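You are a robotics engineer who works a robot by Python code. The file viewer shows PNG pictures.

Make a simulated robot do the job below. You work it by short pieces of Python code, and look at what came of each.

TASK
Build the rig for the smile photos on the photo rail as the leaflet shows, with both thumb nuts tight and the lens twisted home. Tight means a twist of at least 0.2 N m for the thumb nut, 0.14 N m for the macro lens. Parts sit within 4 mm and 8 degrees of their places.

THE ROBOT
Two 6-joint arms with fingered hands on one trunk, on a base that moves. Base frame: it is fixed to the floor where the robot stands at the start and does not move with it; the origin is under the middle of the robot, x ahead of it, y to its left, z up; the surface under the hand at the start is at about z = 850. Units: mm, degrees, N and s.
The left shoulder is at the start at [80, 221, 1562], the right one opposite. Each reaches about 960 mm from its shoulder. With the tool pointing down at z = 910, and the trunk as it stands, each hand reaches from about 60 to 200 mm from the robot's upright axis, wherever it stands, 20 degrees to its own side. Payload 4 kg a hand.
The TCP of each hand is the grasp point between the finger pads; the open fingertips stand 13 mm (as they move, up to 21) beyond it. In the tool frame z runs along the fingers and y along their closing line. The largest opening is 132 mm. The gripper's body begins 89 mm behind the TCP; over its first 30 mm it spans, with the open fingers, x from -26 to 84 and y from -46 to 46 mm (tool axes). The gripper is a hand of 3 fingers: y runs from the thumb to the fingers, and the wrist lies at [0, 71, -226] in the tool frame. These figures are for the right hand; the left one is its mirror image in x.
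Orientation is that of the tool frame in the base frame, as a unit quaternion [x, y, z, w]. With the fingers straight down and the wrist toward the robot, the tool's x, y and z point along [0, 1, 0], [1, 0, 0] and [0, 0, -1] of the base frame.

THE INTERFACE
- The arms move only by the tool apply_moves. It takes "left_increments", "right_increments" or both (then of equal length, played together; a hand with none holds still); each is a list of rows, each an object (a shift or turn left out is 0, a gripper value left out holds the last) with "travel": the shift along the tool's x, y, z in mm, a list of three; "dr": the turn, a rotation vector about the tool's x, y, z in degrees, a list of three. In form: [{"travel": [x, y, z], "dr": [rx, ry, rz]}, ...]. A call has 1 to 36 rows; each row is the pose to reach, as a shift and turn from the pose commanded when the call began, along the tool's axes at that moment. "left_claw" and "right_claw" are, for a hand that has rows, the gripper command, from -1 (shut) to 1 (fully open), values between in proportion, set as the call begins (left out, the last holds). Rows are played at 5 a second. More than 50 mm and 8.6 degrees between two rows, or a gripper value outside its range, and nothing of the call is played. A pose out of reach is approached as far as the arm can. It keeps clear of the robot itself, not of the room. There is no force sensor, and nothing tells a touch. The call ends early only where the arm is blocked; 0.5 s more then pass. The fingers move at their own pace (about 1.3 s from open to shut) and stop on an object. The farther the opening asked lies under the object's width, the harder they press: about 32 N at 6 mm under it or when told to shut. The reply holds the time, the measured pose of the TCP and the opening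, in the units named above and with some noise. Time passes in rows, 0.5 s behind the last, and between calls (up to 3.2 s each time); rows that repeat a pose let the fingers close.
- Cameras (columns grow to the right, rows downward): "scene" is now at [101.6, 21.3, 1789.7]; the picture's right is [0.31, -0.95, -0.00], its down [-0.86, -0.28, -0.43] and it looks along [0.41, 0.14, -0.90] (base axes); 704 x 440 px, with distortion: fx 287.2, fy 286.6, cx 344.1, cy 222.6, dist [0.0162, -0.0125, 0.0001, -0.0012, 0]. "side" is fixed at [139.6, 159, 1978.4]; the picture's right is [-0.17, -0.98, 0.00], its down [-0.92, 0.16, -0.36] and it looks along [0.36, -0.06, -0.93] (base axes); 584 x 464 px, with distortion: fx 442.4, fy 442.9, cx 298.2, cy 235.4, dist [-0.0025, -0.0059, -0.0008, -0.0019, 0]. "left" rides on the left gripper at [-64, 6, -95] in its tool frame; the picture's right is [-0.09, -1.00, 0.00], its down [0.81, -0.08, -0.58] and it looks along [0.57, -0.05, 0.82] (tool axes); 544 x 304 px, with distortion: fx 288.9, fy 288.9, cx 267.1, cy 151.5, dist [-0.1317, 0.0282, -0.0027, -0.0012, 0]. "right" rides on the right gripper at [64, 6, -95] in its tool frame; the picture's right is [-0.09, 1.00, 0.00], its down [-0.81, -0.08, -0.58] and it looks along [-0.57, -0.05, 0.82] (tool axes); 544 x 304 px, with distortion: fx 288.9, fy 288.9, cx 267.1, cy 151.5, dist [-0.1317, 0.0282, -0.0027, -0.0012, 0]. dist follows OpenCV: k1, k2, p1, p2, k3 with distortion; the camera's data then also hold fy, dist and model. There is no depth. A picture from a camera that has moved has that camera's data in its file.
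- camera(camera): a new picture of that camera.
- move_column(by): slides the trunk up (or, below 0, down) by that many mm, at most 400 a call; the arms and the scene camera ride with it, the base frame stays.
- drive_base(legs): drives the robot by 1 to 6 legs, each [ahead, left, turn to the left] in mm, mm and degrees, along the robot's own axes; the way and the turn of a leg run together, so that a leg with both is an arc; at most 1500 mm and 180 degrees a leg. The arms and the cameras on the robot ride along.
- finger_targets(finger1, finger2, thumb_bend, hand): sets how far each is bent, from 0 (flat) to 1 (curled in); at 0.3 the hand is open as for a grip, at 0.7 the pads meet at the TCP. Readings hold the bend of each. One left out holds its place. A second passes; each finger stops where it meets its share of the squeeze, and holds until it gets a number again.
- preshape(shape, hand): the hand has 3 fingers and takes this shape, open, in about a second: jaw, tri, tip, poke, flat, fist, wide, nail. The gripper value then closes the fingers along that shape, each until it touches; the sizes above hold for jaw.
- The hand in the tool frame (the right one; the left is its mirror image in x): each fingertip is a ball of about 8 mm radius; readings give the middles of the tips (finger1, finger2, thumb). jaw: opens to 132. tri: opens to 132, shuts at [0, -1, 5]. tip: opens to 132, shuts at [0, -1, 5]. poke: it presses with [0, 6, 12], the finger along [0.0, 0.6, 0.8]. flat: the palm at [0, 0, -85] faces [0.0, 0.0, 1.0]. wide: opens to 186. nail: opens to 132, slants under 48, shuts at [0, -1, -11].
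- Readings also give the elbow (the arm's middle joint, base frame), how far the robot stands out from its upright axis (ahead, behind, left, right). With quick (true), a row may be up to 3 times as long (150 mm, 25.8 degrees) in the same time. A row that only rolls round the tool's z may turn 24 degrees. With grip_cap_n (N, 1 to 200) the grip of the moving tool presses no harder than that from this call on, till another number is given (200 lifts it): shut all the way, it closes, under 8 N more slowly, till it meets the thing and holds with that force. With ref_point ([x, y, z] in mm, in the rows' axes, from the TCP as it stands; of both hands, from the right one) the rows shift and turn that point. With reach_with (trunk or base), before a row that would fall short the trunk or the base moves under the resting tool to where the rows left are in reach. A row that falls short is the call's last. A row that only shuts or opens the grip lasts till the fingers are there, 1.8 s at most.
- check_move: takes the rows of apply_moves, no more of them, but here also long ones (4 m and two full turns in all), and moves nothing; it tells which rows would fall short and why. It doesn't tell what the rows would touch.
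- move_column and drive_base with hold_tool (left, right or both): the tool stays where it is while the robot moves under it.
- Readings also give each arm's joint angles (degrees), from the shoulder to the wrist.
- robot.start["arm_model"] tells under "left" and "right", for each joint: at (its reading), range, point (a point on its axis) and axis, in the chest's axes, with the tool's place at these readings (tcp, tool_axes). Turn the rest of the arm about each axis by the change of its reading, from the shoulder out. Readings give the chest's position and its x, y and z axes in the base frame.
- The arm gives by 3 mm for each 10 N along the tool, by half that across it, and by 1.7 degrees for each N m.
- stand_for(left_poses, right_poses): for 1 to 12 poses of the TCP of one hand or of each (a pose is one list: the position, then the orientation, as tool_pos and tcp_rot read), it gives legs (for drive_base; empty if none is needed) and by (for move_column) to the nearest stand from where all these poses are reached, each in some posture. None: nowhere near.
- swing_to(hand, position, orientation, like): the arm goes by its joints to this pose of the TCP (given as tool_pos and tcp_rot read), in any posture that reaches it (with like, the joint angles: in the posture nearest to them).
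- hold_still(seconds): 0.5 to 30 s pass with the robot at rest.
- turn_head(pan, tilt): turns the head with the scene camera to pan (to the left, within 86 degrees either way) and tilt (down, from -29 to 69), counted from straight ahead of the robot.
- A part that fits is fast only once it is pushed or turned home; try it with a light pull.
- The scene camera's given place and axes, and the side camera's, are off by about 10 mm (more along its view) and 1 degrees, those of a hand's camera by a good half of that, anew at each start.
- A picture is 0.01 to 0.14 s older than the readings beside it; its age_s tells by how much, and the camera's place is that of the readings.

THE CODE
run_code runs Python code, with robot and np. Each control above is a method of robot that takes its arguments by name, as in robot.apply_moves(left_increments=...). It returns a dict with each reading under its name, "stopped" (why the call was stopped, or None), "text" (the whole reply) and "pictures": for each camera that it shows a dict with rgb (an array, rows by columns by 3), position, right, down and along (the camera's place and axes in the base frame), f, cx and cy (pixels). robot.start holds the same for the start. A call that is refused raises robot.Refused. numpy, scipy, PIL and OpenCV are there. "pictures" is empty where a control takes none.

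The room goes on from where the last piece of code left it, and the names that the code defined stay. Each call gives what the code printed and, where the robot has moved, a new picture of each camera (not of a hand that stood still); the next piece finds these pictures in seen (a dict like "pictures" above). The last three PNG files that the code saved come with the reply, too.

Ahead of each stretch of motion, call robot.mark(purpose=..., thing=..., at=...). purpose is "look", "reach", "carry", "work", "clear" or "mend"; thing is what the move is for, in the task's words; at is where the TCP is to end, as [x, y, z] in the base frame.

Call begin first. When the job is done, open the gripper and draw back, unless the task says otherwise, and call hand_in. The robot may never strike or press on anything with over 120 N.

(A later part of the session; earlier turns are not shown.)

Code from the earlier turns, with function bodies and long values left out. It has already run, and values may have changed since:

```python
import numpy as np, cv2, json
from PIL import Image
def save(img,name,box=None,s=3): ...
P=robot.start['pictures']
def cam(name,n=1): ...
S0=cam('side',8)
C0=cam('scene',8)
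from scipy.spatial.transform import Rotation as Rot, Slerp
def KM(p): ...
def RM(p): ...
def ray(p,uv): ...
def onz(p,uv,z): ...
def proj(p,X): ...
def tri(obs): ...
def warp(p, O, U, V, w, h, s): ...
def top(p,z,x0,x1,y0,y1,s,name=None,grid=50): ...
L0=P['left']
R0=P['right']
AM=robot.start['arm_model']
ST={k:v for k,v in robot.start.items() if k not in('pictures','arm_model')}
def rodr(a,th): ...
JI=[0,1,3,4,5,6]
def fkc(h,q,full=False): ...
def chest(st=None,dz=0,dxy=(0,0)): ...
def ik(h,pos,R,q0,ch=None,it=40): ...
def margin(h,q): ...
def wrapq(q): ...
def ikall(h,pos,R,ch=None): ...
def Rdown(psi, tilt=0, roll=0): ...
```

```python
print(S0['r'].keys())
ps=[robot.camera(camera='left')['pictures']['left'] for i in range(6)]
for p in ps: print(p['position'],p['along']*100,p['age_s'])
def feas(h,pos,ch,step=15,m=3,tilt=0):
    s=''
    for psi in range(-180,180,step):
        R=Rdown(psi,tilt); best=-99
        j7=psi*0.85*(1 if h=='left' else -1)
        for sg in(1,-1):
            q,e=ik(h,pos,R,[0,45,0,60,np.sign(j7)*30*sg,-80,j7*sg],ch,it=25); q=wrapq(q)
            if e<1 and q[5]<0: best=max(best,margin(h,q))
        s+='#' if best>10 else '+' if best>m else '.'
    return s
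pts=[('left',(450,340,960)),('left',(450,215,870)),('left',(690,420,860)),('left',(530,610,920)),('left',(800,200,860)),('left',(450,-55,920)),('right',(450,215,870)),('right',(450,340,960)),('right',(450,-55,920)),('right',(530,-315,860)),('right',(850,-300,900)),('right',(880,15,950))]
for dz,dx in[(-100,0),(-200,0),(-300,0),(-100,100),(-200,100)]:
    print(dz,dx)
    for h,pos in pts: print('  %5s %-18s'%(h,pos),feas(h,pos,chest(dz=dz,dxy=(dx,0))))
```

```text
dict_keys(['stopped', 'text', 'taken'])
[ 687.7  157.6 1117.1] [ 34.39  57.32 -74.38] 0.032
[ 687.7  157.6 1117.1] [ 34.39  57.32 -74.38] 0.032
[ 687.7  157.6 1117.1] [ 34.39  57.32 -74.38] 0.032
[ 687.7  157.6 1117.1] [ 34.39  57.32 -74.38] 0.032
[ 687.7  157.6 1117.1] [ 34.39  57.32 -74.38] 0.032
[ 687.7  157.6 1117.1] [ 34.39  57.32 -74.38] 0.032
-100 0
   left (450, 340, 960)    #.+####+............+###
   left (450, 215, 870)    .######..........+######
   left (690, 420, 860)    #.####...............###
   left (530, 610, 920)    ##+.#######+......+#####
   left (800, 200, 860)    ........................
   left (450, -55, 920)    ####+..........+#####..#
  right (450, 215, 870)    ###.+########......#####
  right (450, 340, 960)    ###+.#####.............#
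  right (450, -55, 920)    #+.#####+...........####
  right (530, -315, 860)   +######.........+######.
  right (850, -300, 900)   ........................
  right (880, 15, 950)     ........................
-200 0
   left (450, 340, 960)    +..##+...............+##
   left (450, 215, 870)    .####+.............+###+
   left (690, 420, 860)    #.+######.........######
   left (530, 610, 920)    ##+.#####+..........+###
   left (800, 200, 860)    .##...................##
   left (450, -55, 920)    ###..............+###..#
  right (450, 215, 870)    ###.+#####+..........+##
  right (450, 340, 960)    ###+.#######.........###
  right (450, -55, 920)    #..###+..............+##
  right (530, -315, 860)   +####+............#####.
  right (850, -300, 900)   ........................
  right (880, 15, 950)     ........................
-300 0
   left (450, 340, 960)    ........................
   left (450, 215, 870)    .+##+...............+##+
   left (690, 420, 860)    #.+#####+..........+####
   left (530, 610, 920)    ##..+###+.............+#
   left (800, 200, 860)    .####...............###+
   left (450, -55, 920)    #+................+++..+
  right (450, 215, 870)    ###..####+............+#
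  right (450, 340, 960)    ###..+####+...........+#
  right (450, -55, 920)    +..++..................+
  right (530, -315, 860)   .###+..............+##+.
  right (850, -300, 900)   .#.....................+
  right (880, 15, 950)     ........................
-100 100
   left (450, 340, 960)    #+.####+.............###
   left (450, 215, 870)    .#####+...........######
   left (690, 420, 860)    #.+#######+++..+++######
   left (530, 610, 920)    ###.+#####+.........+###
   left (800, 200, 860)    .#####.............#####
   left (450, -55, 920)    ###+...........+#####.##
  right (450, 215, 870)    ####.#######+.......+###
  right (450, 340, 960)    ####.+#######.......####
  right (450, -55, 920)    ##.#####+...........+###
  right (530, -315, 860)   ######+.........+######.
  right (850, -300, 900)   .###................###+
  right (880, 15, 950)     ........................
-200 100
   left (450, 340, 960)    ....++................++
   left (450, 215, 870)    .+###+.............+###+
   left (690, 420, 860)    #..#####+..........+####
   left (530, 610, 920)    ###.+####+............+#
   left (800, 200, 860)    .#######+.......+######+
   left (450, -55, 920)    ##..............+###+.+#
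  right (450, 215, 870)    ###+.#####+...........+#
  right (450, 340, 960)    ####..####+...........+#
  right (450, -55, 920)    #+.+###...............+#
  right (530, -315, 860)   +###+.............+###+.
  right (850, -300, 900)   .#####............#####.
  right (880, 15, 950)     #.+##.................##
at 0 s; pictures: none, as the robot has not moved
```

```python
import pickle,os
def Q2R(q): return Rot.from_quat(q).as_matrix()
CMD={h:(np.array(ST[h+'_tool_pos'],float),Q2R(ST[h+'_tcp_rot'])) for h in('left','right')}
def meas(h): return np.array(ST[h+'_tool_pos'],float),Q2R(ST[h+'_tcp_rot'])
def ang(Ra,Rb): return np.degrees(Rot.from_matrix(Ra.T@Rb).magnitude())
def lerpP(a,b,t):
    return a[0]+(b[0]-a[0])*t, a[1]@Rot.from_rotvec(Rot.from_matrix(a[1].T@b[1]).as_rotvec()*t).as_matrix()
def dense(wps,blend):
    wps=[(np.array(p,float),R) for p,R in wps]
    L=lambda a,b:max(np.linalg.norm(a[0]-b[0]),ang(a[1],b[1])*5.5,1e-6)
    out=[wps[0]]; cur=wps[0]
    for i in range(1,len(wps)):
        if i<len(wps)-1:
            bl=blend[i-1] if np.ndim(blend) else blend
            l0=L(wps[i-1],wps[i]); l1=L(wps[i],wps[i+1])
            a=lerpP(wps[i],wps[i-1],min(bl/l0,0.5)); b=lerpP(wps[i],wps[i+1],min(bl/l1,0.5))
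            out+=[lerpP(cur,a,t) for t in np.linspace(0,1,30)[1:]]
            out+=[lerpP(lerpP(a,wps[i],t),lerpP(wps[i],b,t),t) for t in np.linspace(0,1,16)[1:]]
            cur=b
        else: out+=[lerpP(cur,wps[i],t) for t in np.linspace(0,1,30)[1:]]
    return out
def plan(h,wps,v=44,w=7.6,blend=40,v0=0.35,v1=0.25,n=None,start=None,acc=0.3):
    D=dense([start or CMD[h]]+list(wps),blend)
    s=np.r_[0,np.cumsum([max(np.linalg.norm(a[0]-b[0])/v,ang(a[1],b[1])/w,1e-9) for a,b in zip(D[:-1],D[1:])])]
    S=s[-1]
    def prof(n):
        k=np.arange(n); return np.minimum(1,np.minimum(v0+acc*k,v1+acc*(n-1-k)))
    m=1
    while prof(m).sum()<S: m+=1
    if n: m=max(m,n)
    u=np.cumsum(prof(m)); u*=S/u[-1]
    rows=[]
    for x in u:
        i=min(max(np.searchsorted(s,x)-1,0),len(D)-2); rows.append(lerpP(D[i],D[i+1],min(1,(x-s[i])/(s[i+1]-s[i]))))
    rows[-1]=D[-1]
    return rows
def torows(h,rows,start=None):
    p0,R0=start or CMD[h]
    return [{'travel':(R0.T@(p-p0)).round(3).tolist(),'dr':np.degrees(Rot.from_matrix(R0.T@R).as_rotvec()).round(3).tolist()} for p,R in rows]
def sim(h,rows,q=None,ch=None,verbose=False):
    q=np.array(ST[h+'_joint angles'] if q is None else q,float); ms=[];es=[];dq=[]
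    for p,R in rows:
        q2,e=ik(h,p,R,q,ch); dq.append(np.abs(q2-q).max()); q=q2; ms.append(margin(h,q)); es.append(e)
        if verbose: print(p,q[JI].round(),round(e,1))
    print(h,'rows',len(rows),'min margin %.0f at %d, end %.0f, ik err %.1f, max dq %.0f'%(min(ms),int(np.argmin(ms)),ms[-1],max(es),max(dq)),'end q',q[JI].round())
    return q
def psi_of(R): return np.degrees(np.arctan2(R[1,1],R[0,1]))
LOG=[]
def upd(r):
    for k,v in r.items():
        if k!='pictures': ST[k]=v
    LOG.append({k:v for k,v in r.items() if k!='pictures'})
def rep(h):
    p,R=meas(h); e=p-CMD[h][0]; er=np.degrees(Rot.from_matrix(R@CMD[h][1].T).as_rotvec())
    print(' %s pos'%h,p,'err',e,'rot err',er,'psi %.1f'%psi_of(R),'w',ST[h+'_gripper_width'],'q',np.array(ST[h+'_joint angles'])[JI].round())
def play(left=None,right=None,lc=None,rc=None,**kw):
    rows={h:list(x) for h,x in(('left',left),('right',right)) if x}
    n=max(len(x) for x in rows.values())
    for h in rows: rows[h]+=[rows[h][-1]]*(n-len(rows[h]))
    nch=int(np.ceil(n/36)); size=int(np.ceil(n/nch))
    for i in range(0,n,size):
        a=dict(kw)
        for h in rows: a[h+'_increments']=torows(h,rows[h][i:i+size])
        if i==0:
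            if lc is not None: a['left_claw']=float(lc)
            if rc is not None: a['right_claw']=float(rc)
        r=robot.apply_moves(**a); upd(r)
        for h in rows: CMD[h]=rows[h][min(i+size,n)-1]
        if r['stopped']:
            print('STOPPED',r['stopped']); print(r['text']); break
    print('t',ST['time_s'])
    for h in rows: rep(h)
    return r
def chk(left=None,right=None):
    a={}
    for h,x in(('left',left),('right',right)):
        if x: a[h+'_increments']=torows(h,x[:36] if len(x)<=36 else x[1::2]+[x[-1]])
    if len(a)==2:
        n=max(len(x) for x in a.values())
        for k in a: a[k]+=[a[k][-1]]*(n-len(a[k]))
    r=robot.check_move(**a); print(r['text']); return r
# hand camera in tool frame
HC={}
for h in('left','right'):
    p,R=meas(h); HC[h]=(R.T@(P[h]['position']-p),R.T@RM(P[h])); print(HC[h])
LO=np.array([860,664,1110.]);LU=np.array([0.021,-1,0]);LV=np.array([-0.485,-0.0102,-0.875]);LN=np.cross(LV,LU); print(LN)
def leafpose(u,v,d,extra=0):
    al=-LN*np.cos(np.radians(extra))+LV*np.sin(np.radians(extra)); rt=-LU/np.linalg.norm(LU); al/=np.linalg.norm(al); dn=np.cross(al,rt)
    Rc=np.c_[rt,dn,al]; u_,s_,vt=np.linalg.svd(Rc); Rc=u_@vt
    R=Rc@HC['left'][1].T; c=LO+LU*u+LV*v-al*d
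    return c-R@HC['left'][0],R
A=leafpose(312,120,175); print(A[0],A[1],(A[0]-LO)@LN)
mid=(np.array([700,225,1060.]),lerpP(CMD['left'],A,0.35)[1])
rl=plan('left',[mid,A]); sim('left',rl)
for p,R in rl:
    tips=np.array(ST['left_fingertips'])@R.T+p
    print(p,((tips-LO)@LN).round(),((tips-LO)@LU).round())
rr=plan('right',[((590,-240,1090),Rdown(45,10)),((560,-230,1130),Rdown(125))]); sim('right',rr)
chk(rl,rr)
```

```text
(array([-64.  ,   6.07, -96.17]), array([[-0.09,  0.81,  0.57],
       [-1.  , -0.08, -0.05],
       [-0.  , -0.58,  0.82]]))
(array([ 62.6 ,   5.13, -95.31]), array([[-0.09, -0.81, -0.57],
       [ 1.  , -0.08, -0.05],
       [-0.  , -0.58,  0.82]]))
[-0.88 -0.02  0.49]
[ 755.09  349.59 1031.32] [[ 0.9  -0.06  0.44]
 [-0.07 -1.    0.01]
 [ 0.43 -0.04 -0.9 ]] 59.39540296443932
left rows 15 min margin 7 at 4, end 50, ik err 0.0, max dq 7 end q [  6.  32.  59. -42. -65. -81.]
[ 726.24  221.87 1032.2 ] [ 44.  43. 124.] [457. 432. 435.]
[ 722.04  222.37 1036.65] [ 51.  49. 130.] [462. 438. 428.]
[ 715.9   223.1  1043.15] [ 61.  58. 137.] [470. 446. 418.]
[ 709.44  223.87 1050.  ] [ 73.  67. 145.] [478. 455. 408.]
[ 703.86  225.62 1056.15] [ 84.  77. 150.] [484. 463. 398.]
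[ 704.28  233.92 1057.6 ] [ 88.  79. 148.] [483. 463. 381.]
[ 710.36  248.43 1054.61] [ 85.  75. 137.] [474. 457. 360.]
[ 717.09  263.64 1051.1 ] [ 82.  70. 125.] [464. 450. 338.]
[ 723.81  278.85 1047.6 ] [ 79.  66. 113.] [453. 441. 318.]
[ 730.54  294.06 1044.1 ] [ 76.  63. 100.] [441. 432. 299.]
[ 737.26  309.27 1040.6 ] [73. 60. 88.] [427. 421. 281.]
[ 743.99  324.49 1037.1 ] [71. 57. 75.] [413. 409. 264.]
[ 749.71  337.42 1034.12] [69. 55. 63.] [399. 398. 250.]
[ 753.41  345.78 1032.19] [68. 53. 56.] [389. 391. 242.]
[ 755.09  349.59 1031.32] [67. 53. 53.] [385. 387. 238.]
right rows 20 min margin -19 at 6, end 17, ik err 0.0, max dq 10 end q [  -6.   14.  107.  -35.  -98. -131.]
right hand would fall short: row 1, 2, 3, 4, 5, 6, 7, 8, 9, 10, 11, 12, 13, 14, 15, 16, 17, 18, 19, 20 (row 1: joint 5 at its end (1 is at the shoulder); short by 5.0 mm and 2.0 degrees; another posture of the arm reaches the last pose; with reach_with the robot looks for a place from which the rows are in reach)
left fingertips at the last pose, as now bent (base frame): [[740.0, 276.0, 1021.0], [762.0, 274.0, 1031.0], [760.0, 424.0, 1033.0]]
right fingertips at the last pose, as now bent (base frame): [[505.0, -176.0, 1127.0], [524.0, -162.0, 1127.0], [600.0, -291.0, 1128.0]]
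at 0 s; pictures: scene, side
```

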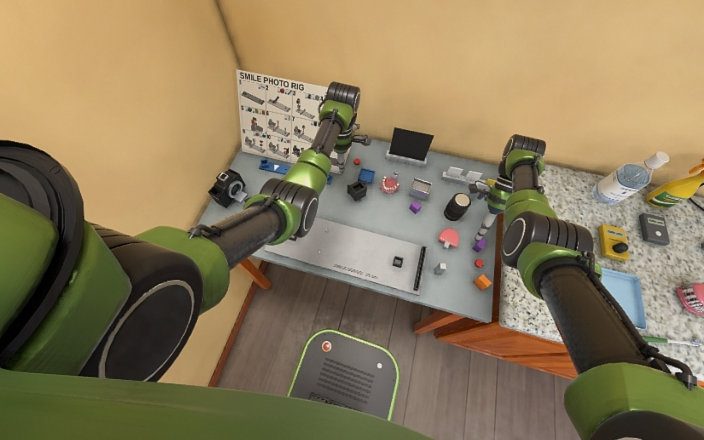

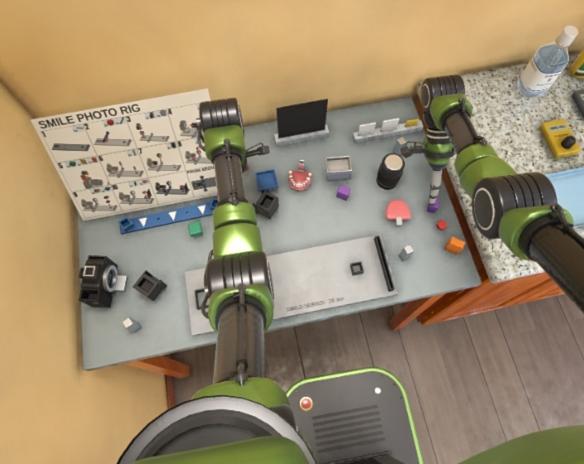

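```python
rr=plan('right',[((620,-243,1030),Rdown(25,-20)),((590,-235,1050),Rdown(70,-15)),((560,-230,1040),Rdown(120))]); sim('right',rr)
rl=plan('left',[mid,A],n=len(rr))
r=chk(rl,rr)
if 'short' not in r['text']:
    robot.mark(purpose='look',thing='leaflet',at=A[0].round().tolist())
    r=play(rl,rr)
    V={}
    V['L1']=r['pictures']['left']; V['R1']=r['pictures']['right']
    print(r['text'])
    save(np.rot90(V['L1']['rgb'],2),'a.png',None,3)
    save(np.rot90(V['R1']['rgb'],2),'b.png',None,3)
```

```text
right rows 20 min margin -6 at 2, end 26, ik err 0.0, max dq 12 end q [  -7.   11.   96.  -36.  -89. -119.]
right hand would fall short: row 1, 2, 3, 4, 5, 6, 7, 8, 9, 10, 11, 12, 13, 14, 15, 16, 17, 18, 19, 20 (row 1: joint 5 at its end (1 is at the shoulder); short by 4.0 mm and 2.0 degrees; another posture of the arm reaches the last pose; with reach_with the robot looks for a place from which the rows are in reach)
left fingertips at the last pose, as now bent (base frame): [[740.0, 276.0, 1021.0], [762.0, 274.0, 1031.0], [760.0, 424.0, 1033.0]]
right fingertips at the last pose, as now bent (base frame): [[510.0, -172.0, 1037.0], [530.0, -160.0, 1037.0], [595.0, -295.0, 1038.0]]
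at 0 s; pictures: scene, side
```

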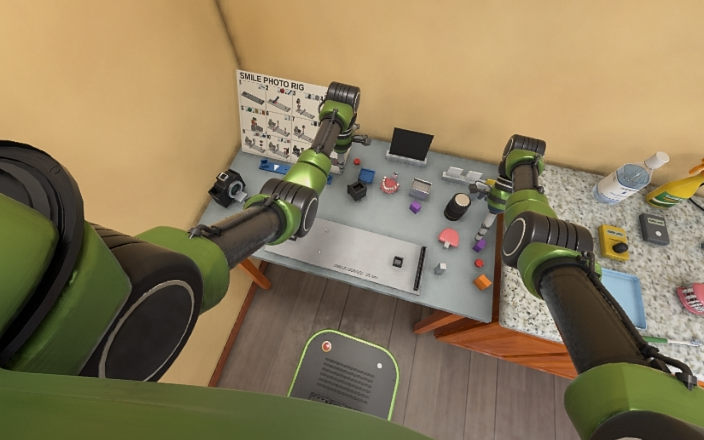

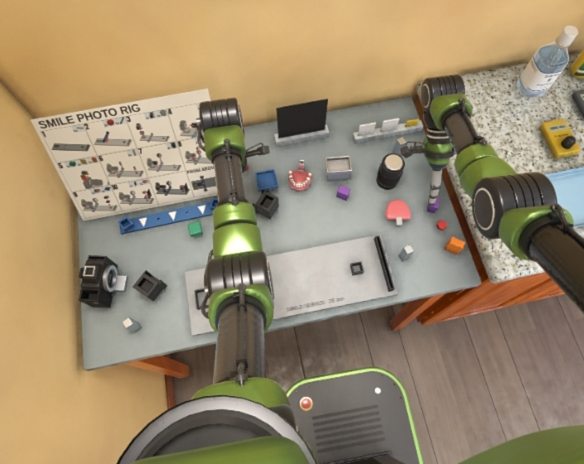

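```python
def fkb(h,q,ch=None):
    c,C=ch or chest(); T,A=fkc(h,q); return c+C@T,C@A
def jway(h,a,b,q0=None,n=8,ch=None,qb=None):
    # waypoints from pose a to pose b along a straight line in joint space
    qa,_=ik(h,a[0],a[1],ST[h+'_joint angles'] if q0 is None else q0,ch)
    if qb is None:
        qb=qa
        for t in np.linspace(0,1,12)[1:]:
            p,R=lerpP(a,b,t); qb,_=ik(h,p,R,qb,ch)
    else: qb,_=ik(h,b[0],b[1],qb,ch)
    return [fkb(h,qa+(qb-qa)*t,ch) for t in np.linspace(0,1,n+1)[1:-1]]+[b]
m1=(np.array([665,-243,1040.]),Rdown(20,-28)); e1=(np.array([560,-230,1040.]),Rdown(120))
wp=jway('right',CMD['right'],m1,n=2)+jway('right',m1,e1,n=4)
rr=plan('right',wp,blend=60); sim('right',rr,verbose=True)
rl=plan('left',[mid,A],n=len(rr))
r=chk(rl,rr)
```

```text
[ 639.9  -247.31  987.13] [   2.   47.   29.   -2. -114.   -4.] 0.0
[ 648.82 -246.78  990.72] [   3.   43.   37.   -3. -115.   -7.] 0.0
[ 660.01 -245.97  997.56] [   3.   39.   47.   -4. -114.  -12.] 0.0
[ 665.74 -244.96 1009.95] [   3.   34.   57.   -4. -114.  -17.] 0.0
[ 665.53 -243.45 1026.43] [   3.   30.   68.   -5. -113.  -22.] 0.0
[ 662.81 -239.   1036.53] [   3.   27.   74.   -7. -112.  -28.] 0.0
[ 658.99 -232.31 1038.9 ] [   3.   25.   77.   -9. -110.  -35.] 0.0
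[ 654.69 -225.05 1038.16] [   2.   24.   78.  -11. -108.  -42.] 0.0
[ 649.36 -218.85 1037.33] [   1.   23.   80.  -13. -107.  -49.] 0.0
[ 642.84 -213.9  1036.41] [   0.   22.   81.  -16. -105.  -56.] 0.0
[ 635.34 -210.03 1035.43] [  -0.   21.   83.  -18. -103.  -62.] 0.0
[ 627.46 -207.09 1034.54] [  -1.   19.   84.  -20. -102.  -69.] 0.0
[ 619.03 -205.82 1033.88] [  -2.   18.   86.  -22. -100.  -75.] 0.0
[ 610.11 -206.2  1033.43] [ -2.  17.  87. -24. -98. -82.] 0.0
[ 600.96 -207.5  1033.16] [ -3.  16.  89. -27. -97. -89.] 0.0
[ 591.93 -210.16 1033.55] [ -4.  15.  90. -29. -95. -95.] 0.0
[ 583.05 -214.46 1034.76] [  -5.   14.   92.  -31.  -94. -102.] 0.0
[ 574.34 -220.19 1036.67] [  -5.   13.   93.  -33.  -92. -108.] 0.0
[ 566.95 -225.24 1038.39] [  -6.   12.   95.  -35.  -91. -114.] 0.0
[ 562.17 -228.51 1039.5 ] [  -7.   11.   96.  -36.  -90. -117.] 0.0
[ 560. -230. 1040.] [  -7.   11.   96.  -36.  -89. -119.] 0.0
right rows 21 min margin 0 at 1, end 26, ik err 0.0, max dq 11 end q [  -7.   11.   96.  -36.  -89. -119.]
every row is in reach
left fingertips at the last pose, as now bent (base frame): [[740.0, 276.0, 1021.0], [762.0, 274.0, 1031.0], [760.0, 424.0, 1033.0]]
right fingertips at the last pose, as now bent (base frame): [[510.0, -172.0, 1037.0], [530.0, -160.0, 1037.0], [595.0, -295.0, 1038.0]]
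at 0 s; pictures: scene, side
```

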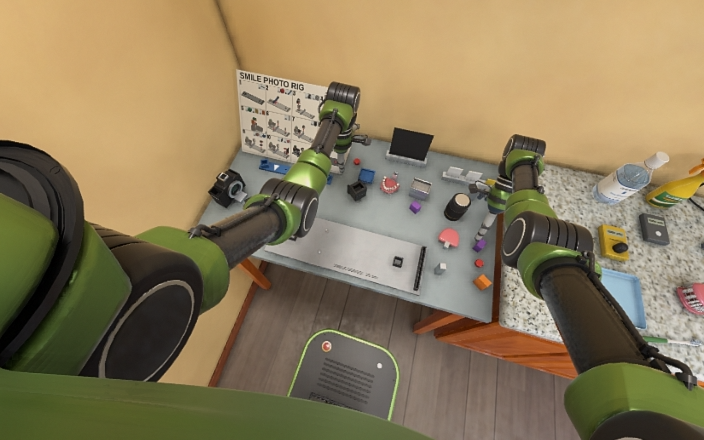

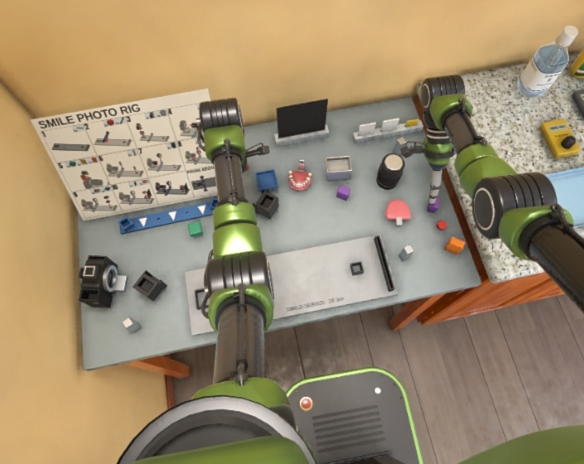

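```python
robot.mark(purpose='look',thing='leaflet',at=A[0].round().tolist())
r=play(rl,rr)
V={}
V['L1']=r['pictures']['left']; V['R1']=r['pictures']['right']
print(r['text'])
save(np.rot90(V['L1']['rgb'],2),'a.png',None,3)
save(np.rot90(V['R1']['rgb'],2),'b.png',None,3)
```

```text
t 5.6
 left pos [ 754.4  349.6 1034.3] err [-0.69  0.01  2.98] rot err [-0.14  0.14  0.04] psi -93.6 w 131.9 q [  6.  31.  61. -42. -66. -82.]
 right pos [ 557.1 -228.2 1042.7] err [-2.9  1.8  2.7] rot err [ 0.03 -0.11  0.02] psi 120.0 w 131.7 q [  -7.   10.   98.  -36.  -90. -119.]
Traceback (most recent call last):
  File "code9", line 5, in <module>
    V['L1']=r['pictures']['left']; V['R1']=r['pictures']['right']
            ~~~~~~~~~~~~~^^^^^^^^
KeyError: 'left'
at 6 s; pictures: scene, right, left, side
```

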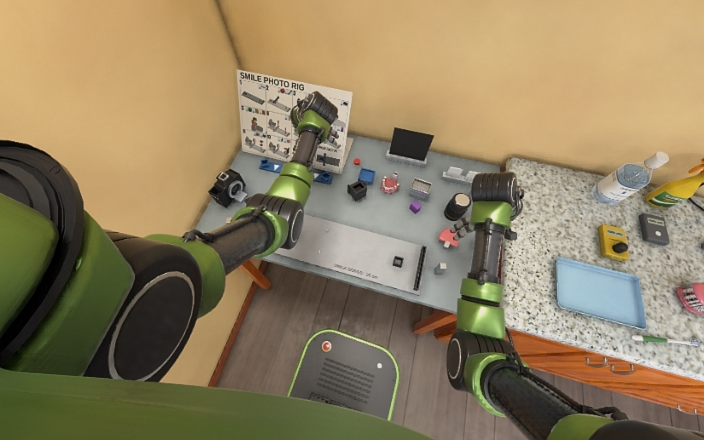

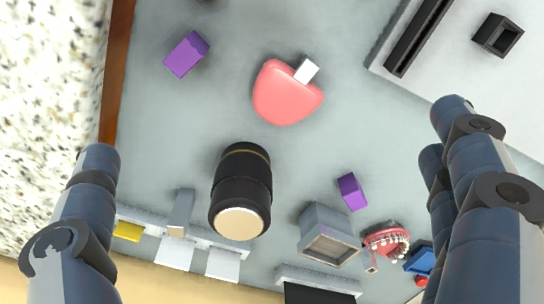

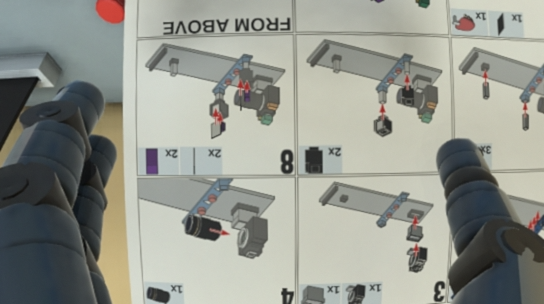

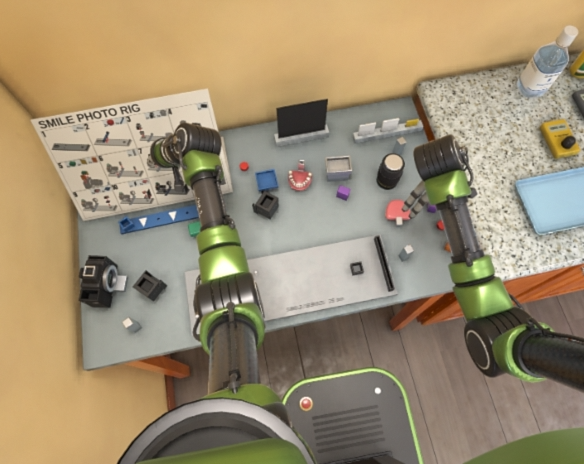

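```python
print(r['text']); print(r['pictures'].keys(), seen.keys())
a=cam('left',1); b=cam('left',1); print(np.abs(a['rgb'].astype(int)-b['rgb']).mean(), a['position'],b['position'],seen['left']['position'],a['r'])
V['L1']=cam('left',6); V['R1']=cam('right',6); V['S1']=cam('side',6); V['C1']=cam('scene',6)
for h,k in(('left','L1'),('right','R1')):
    p,R=meas(h); print(R.T@(V[k]['position']-p),(R.T@RM(V[k])).round(4).tolist())
im=np.ascontiguousarray(np.rot90(V['L1']['rgb'],2))
save(im,'a.png',(80,0,420,130),5)
save(im,'b.png',(80,120,420,304),5)
save(np.rot90(V['R1']['rgb'],2),'c.png',None,3)
```

```text
time_s: 5.6
left_tool_pos: [754.4, 349.6, 1034.3]
left_tcp_rot: [0.974, -0.035, 0.222, -0.011]
left_gripper_width: 131.9
left_shape: jaw
left_bend: [0.3, 0.3, 0.3]
left_fingertips: [[-12.6, 74.4, 4.6], [12.2, 74.3, 4.5], [-0.4, -74.1, 3.4]]
left_joint angles: [5.6, 31.4, 0.0, 60.9, -41.7, -65.9, -81.6]
left_elbow: [308.3, 243.8, 1261.5]
right_tool_pos: [557.1, -228.2, 1042.7]
right_tcp_rot: [-0.259, 0.966, 0.0, 0.001]
right_gripper_width: 131.7
right_shape: jaw
right_bend: [0.3, 0.3, 0.3]
right_fingertips: [[12.0, 73.5, 4.8], [-12.0, 73.8, 4.8], [0.4, -75.1, 4.0]]
right_joint angles: [-6.8, 10.2, 0.0, 97.9, -36.1, -89.6, -119.1]
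right_elbow: [184.0, -208.0, 1197.9]
left joints allow a turn about the tool's z of: [70.0, -280.0]
right joints allow a turn about the tool's z of: [40.0, -50.0]
trunk travel left (down, up): [-814.0, 26.0]
robot x, y, heading: [-0.7, -1.1, 0.1]
stands out: [774.0, 290.0, 436.0, 309.0]
chest position: [5.2, 1.0, 1561.4]
chest axes: [[1.0, 0.0, -0.0029], [0.0, 1.0, -0.0003], [0.0029, 0.0003, 1.0]]
head pan, tilt: [18.3, 64.1]
dict_keys([]) dict_keys(['scene', 'right', 'left', 'side'])
13.124711767930856 [ 655.1  346.4 1092.5] [ 655.1  346.4 1092.5] [ 655.1  346.4 1092.5] {'stopped': None, 'text': 'taken', 'taken': ''}
[-63.89   7.33 -95.51] [[-0.0951, 0.8146, 0.5722], [-0.9955, -0.0762, -0.0569], [-0.0027, -0.575, 0.8181]]
[ 63.82   5.52 -94.33] [[-0.092, -0.8147, -0.5726], [0.9958, -0.0758, -0.0521], [-0.0009, -0.5749, 0.8182]]
at 6 s; pictures: a.png, b.png, c.png
```

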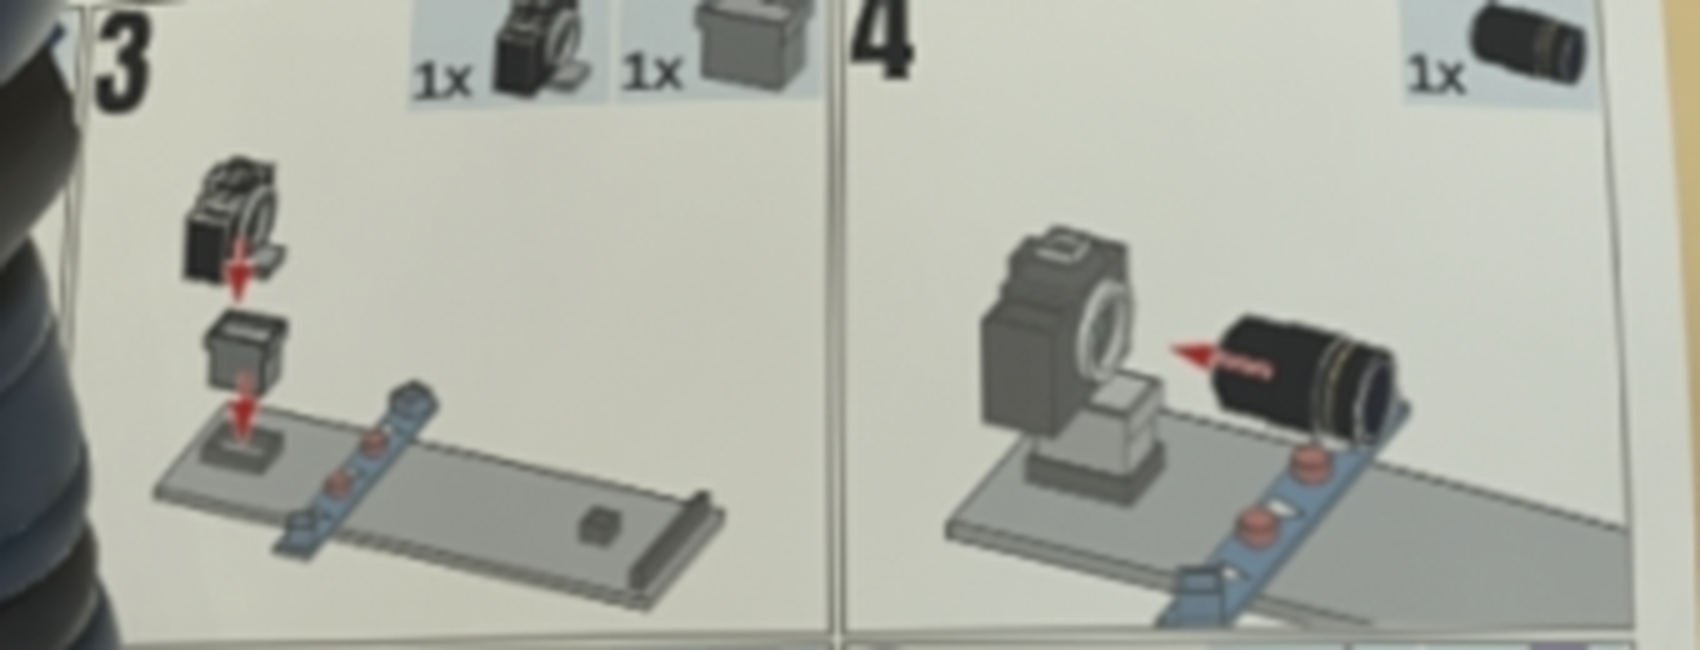

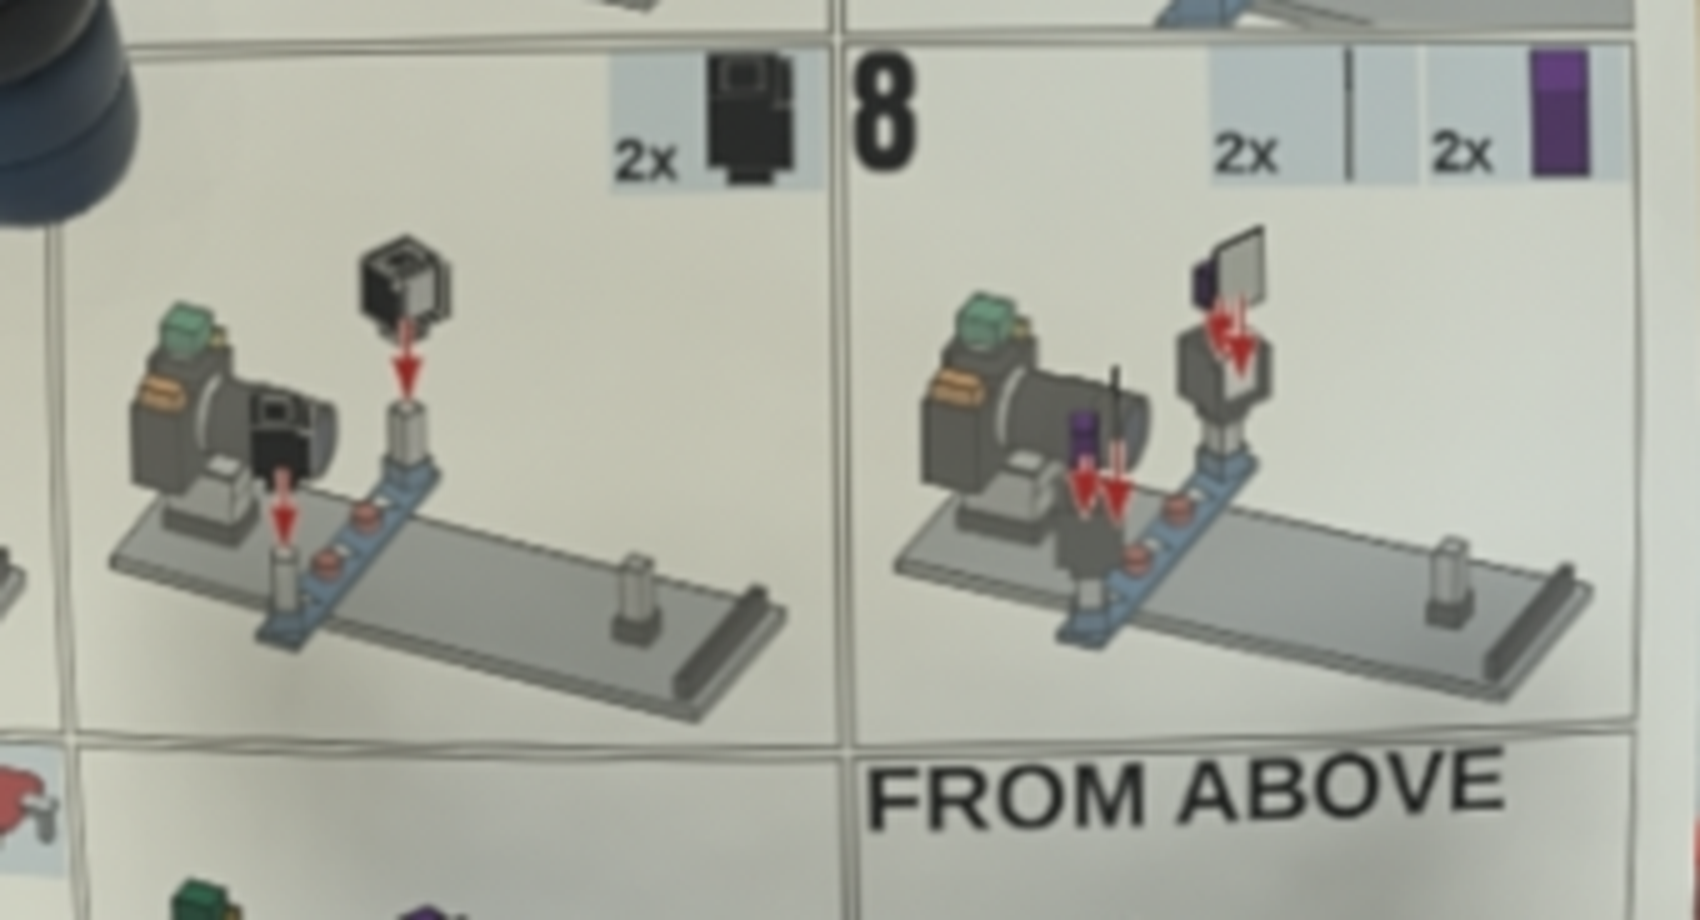

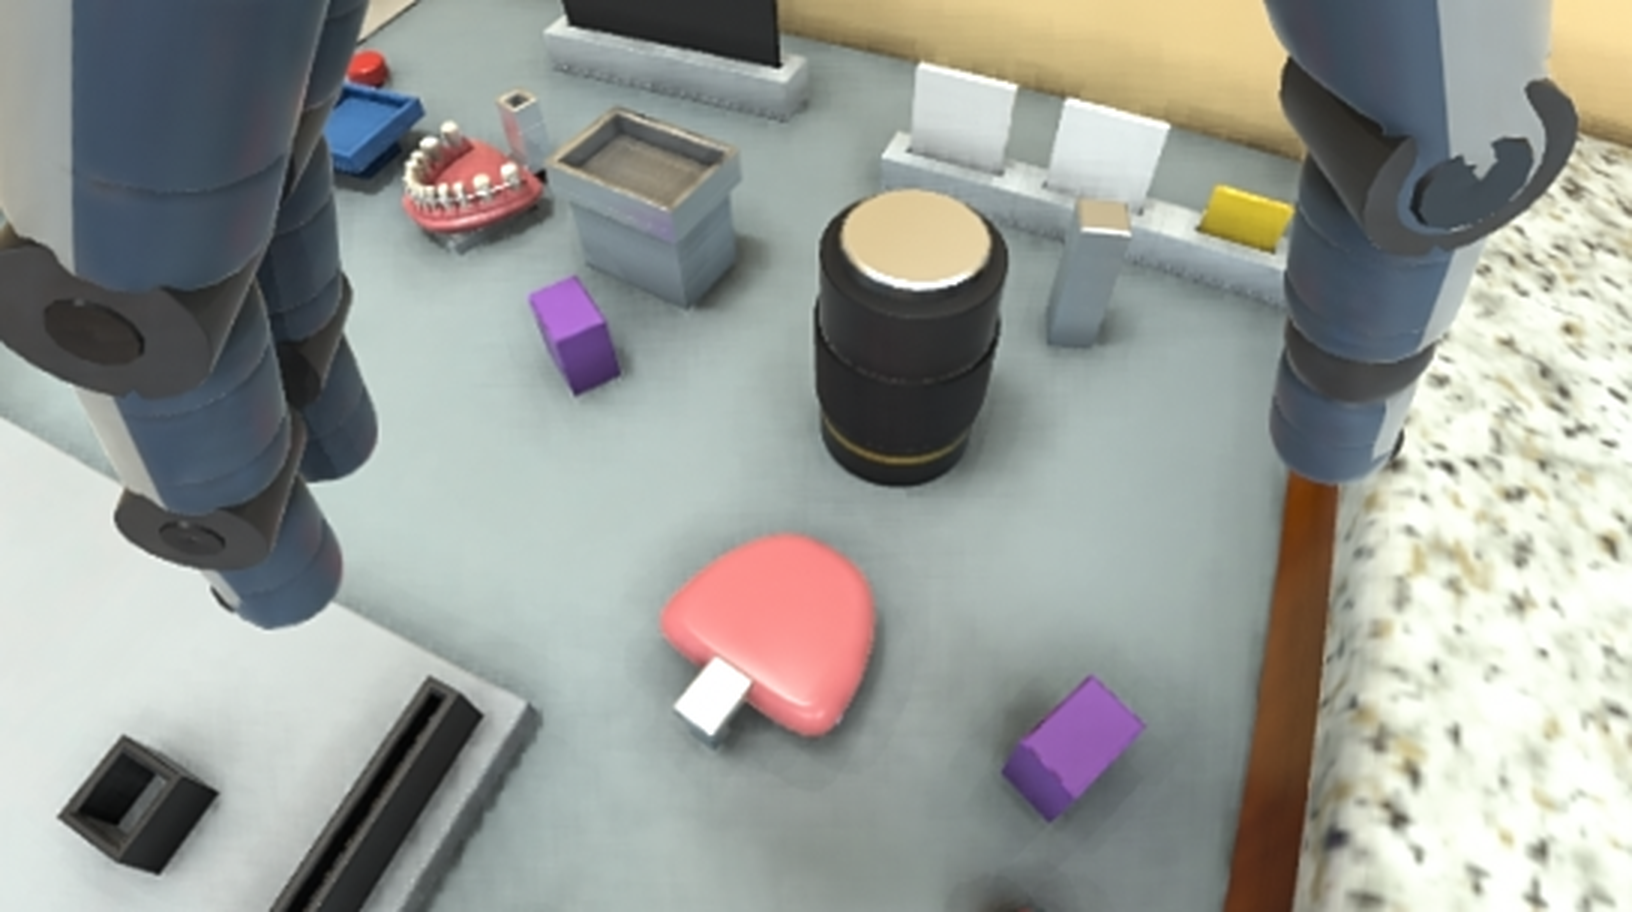

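```python
HC['left']=(np.array([-64,6.,-95]),(HC['left'][1]+meas('left')[1].T@RM(V['L1']))/2)
for a,b in[((259.3,209.3),(294.5,32)),((168.3,244.3),(296,176)),((146.7,140.7),(137,178.5)),((265,113.3),(137,38))]:
    X,e=tri([(L0,a),(V['L1'],b)]); print(X,e,'u v n',(X-LO)@LU,(X-LO)@LV,(X-LO)@LN)
ch=chest(dz=-130)
for h in('left','right'): print(sim(h,[meas(h)],ch=ch))
B=leafpose(112,112,175); C=leafpose(112,212,180,5); D=leafpose(312,225,175,5)
q=None
for X in(B,C,D):
    print(X[0],X[0]+X[1]@HC['left'][0]); q=sim('left',[X],q,ch)
print(tri([(V['S1'],(90,270)),(V['C1'],(223,175.5))]))
robot.mark(purpose='look',thing='leaflet',at=meas('left')[0].round().tolist())
r=robot.move_column(by=-130,hold_tool='both'); upd(r); print(r['text'])
```

```text
[772.66 365.97 938.87] [1.3, 1.3] u v n 296.1919145666142 195.13392917536024 -1.1346581041437553
[ 817.1   367.74 1017.6 ] [1.3, 1.3] u v n 295.36246664860016 104.68007242761465 -1.8496425915660601
[ 823.19  265.36 1016.77] [2.8, 2.8] u v n 397.86250671612333 103.49625789767279 -5.699323963971977
[778.22 262.89 937.57] [1.9, 1.9] u v n 399.39389813024314 194.62721897867695 -4.740167071257128
left rows 1 min margin 34 at 0, end 34, ik err 0.0, max dq 16 end q [  6.  34.  77. -38. -81. -95.]
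[  5.57  34.45   0.    77.18 -37.9  -80.96 -94.66]
right rows 1 min margin 9 at 0, end 9, ik err 0.0, max dq 16 end q [  -7.   18.  110.  -38. -106. -131.]
[  -6.81   18.05    0.    110.    -37.84 -105.78 -131.15]
[ 754.28  549.47 1039.41] [ 655.01  547.64 1096.85]
left rows 1 min margin 49 at 0, end 49, ik err 0.0, max dq 25 end q [  24.   44.   62.  -29.  -66. -106.]
[704.23 548.42 959.29] [ 610.34  546.7  1025.16]
left rows 1 min margin 52 at 0, end 52, ik err 0.0, max dq 7 end q [  25.   36.   63.  -30.  -63. -107.]
[706.27 348.38 945.12] [ 612.38  346.66 1010.99]
left rows 1 min margin 37 at 0, end 37, ik err 0.0, max dq 20 end q [  6.  27.  76. -39. -78. -93.]
(array([520.35, 592.28, 973.09]), [6.4, 6.4])
time_s: 8.2
left_tool_pos: [754.3, 349.2, 1034.8]
left_tcp_rot: [0.974, -0.035, 0.222, -0.011]
left_gripper_width: 131.9
left_shape: jaw
left_bend: [0.3, 0.3, 0.3]
left_fingertips: [[-12.6, 74.4, 4.6], [12.2, 74.3, 4.5], [-0.4, -74.1, 3.4]]
left_joint angles: [5.6, 33.8, 0.0, 78.8, -37.9, -81.6, -95.1]
left_elbow: [316.6, 245.1, 1139.3]
right_tool_pos: [557.6, -228.2, 1042.9]
right_tcp_rot: [-0.259, 0.966, 0.0, 0.001]
right_gripper_width: 131.7
right_shape: jaw
right_bend: [0.3, 0.3, 0.3]
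right_fingertips: [[12.0, 73.5, 4.8], [-12.0, 73.8, 4.8], [0.4, -75.1, 4.0]]
right_joint angles: [-6.8, 17.7, 0.0, 111.0, -37.9, -106.1, -131.5]
right_elbow: [228.9, -204.3, 1083.2]
trunk travel left (down, up): [-684.0, 156.0]
robot x, y, heading: [-0.7, -1.1, 0.1]
stands out: [773.0, 290.0, 436.0, 309.0]
chest position: [4.2, 0.1, 1431.1]
chest axes: [[1.0, 0.0, -0.0031], [0.0, 1.0, -0.0003], [0.0031, 0.0003, 1.0]]
head pan, tilt: [18.3, 64.1]
at 8 s; pictures: scene, side
```

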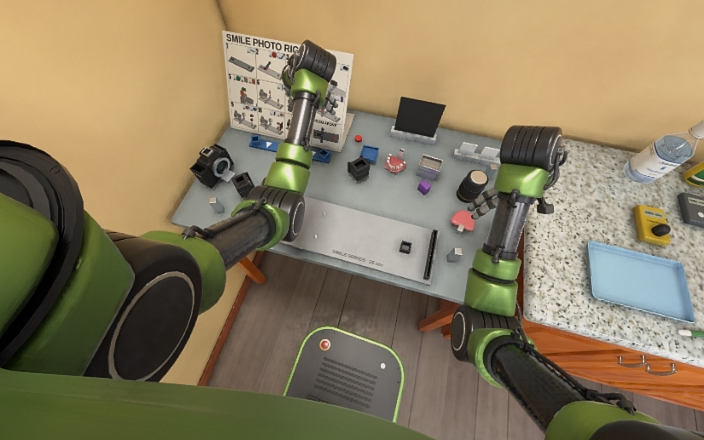

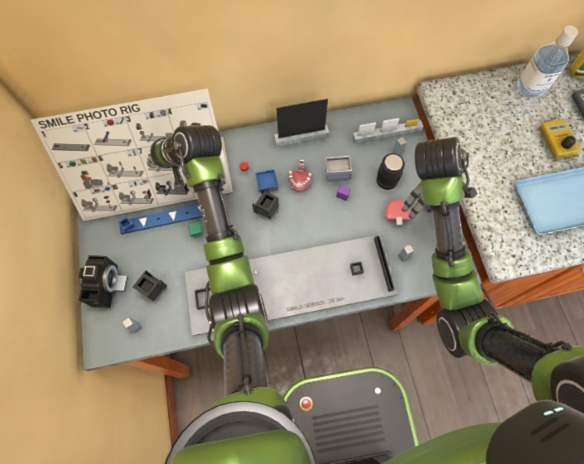

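```python
def anchor(h): CMD[h]=meas(h)
anchor('left');anchor('right')
B=leafpose(108,108,175); C=leafpose(125,222,165,5); D=leafpose(298,226,160,5)
for k,X in(('L2',B),('L3',C),('L4',D)):
    rl=plan('left',[X]); sim('left',rl)
    robot.mark(purpose='look',thing='leaflet',at=X[0].round().tolist())
    r=play(rl)
    if r['stopped']: break
    V[k]=cam('left',6); V['S'+k[1]]=cam('side',4); V['C'+k[1]]=cam('scene',4)
for k,n in(('L2','a.png'),('L3','b.png'),('L4','c.png')):
    save(np.ascontiguousarray(np.rot90(V[k]['rgb'],2)),n,(80,0,460,304),4.2)
```

```text
left rows 8 min margin 35 at 0, end 50, ik err 0.0, max dq 4 end q [  24.   45.   60.  -29.  -65. -106.]
t 10.3
 left pos [ 754.4  554.8 1042. ] err [-1.74  1.29 -0.91] rot err [-0.25 -0.05  0.06] psi -93.7 w 131.9 q [  25.   43.   63.  -28.  -66. -107.]
left rows 5 min margin 50 at 0, end 53, ik err 0.0, max dq 2 end q [  24.   37.   59.  -32.  -62. -104.]
t 11.8
 left pos [711.7 533.6 942.2] err [-0.39 -1.98  0.05] rot err [-0.06  0.1   0.03] psi -93.9 w 131.9 q [  24.   36.   61.  -32.  -62. -104.]
left rows 7 min margin 40 at 6, end 40, ik err 0.0, max dq 4 end q [  7.  29.  71. -39. -75. -92.]
t 13.6
 left pos [716.7 361.4 934.5] err [-1.22 -1.23 -1.36] rot err [ 0.24 -0.03  0.31] psi -93.6 w 131.9 q [  7.  28.  73. -39. -75. -92.]
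at 14 s; pictures: scene, left, side, a.png, b.png, c.png
```

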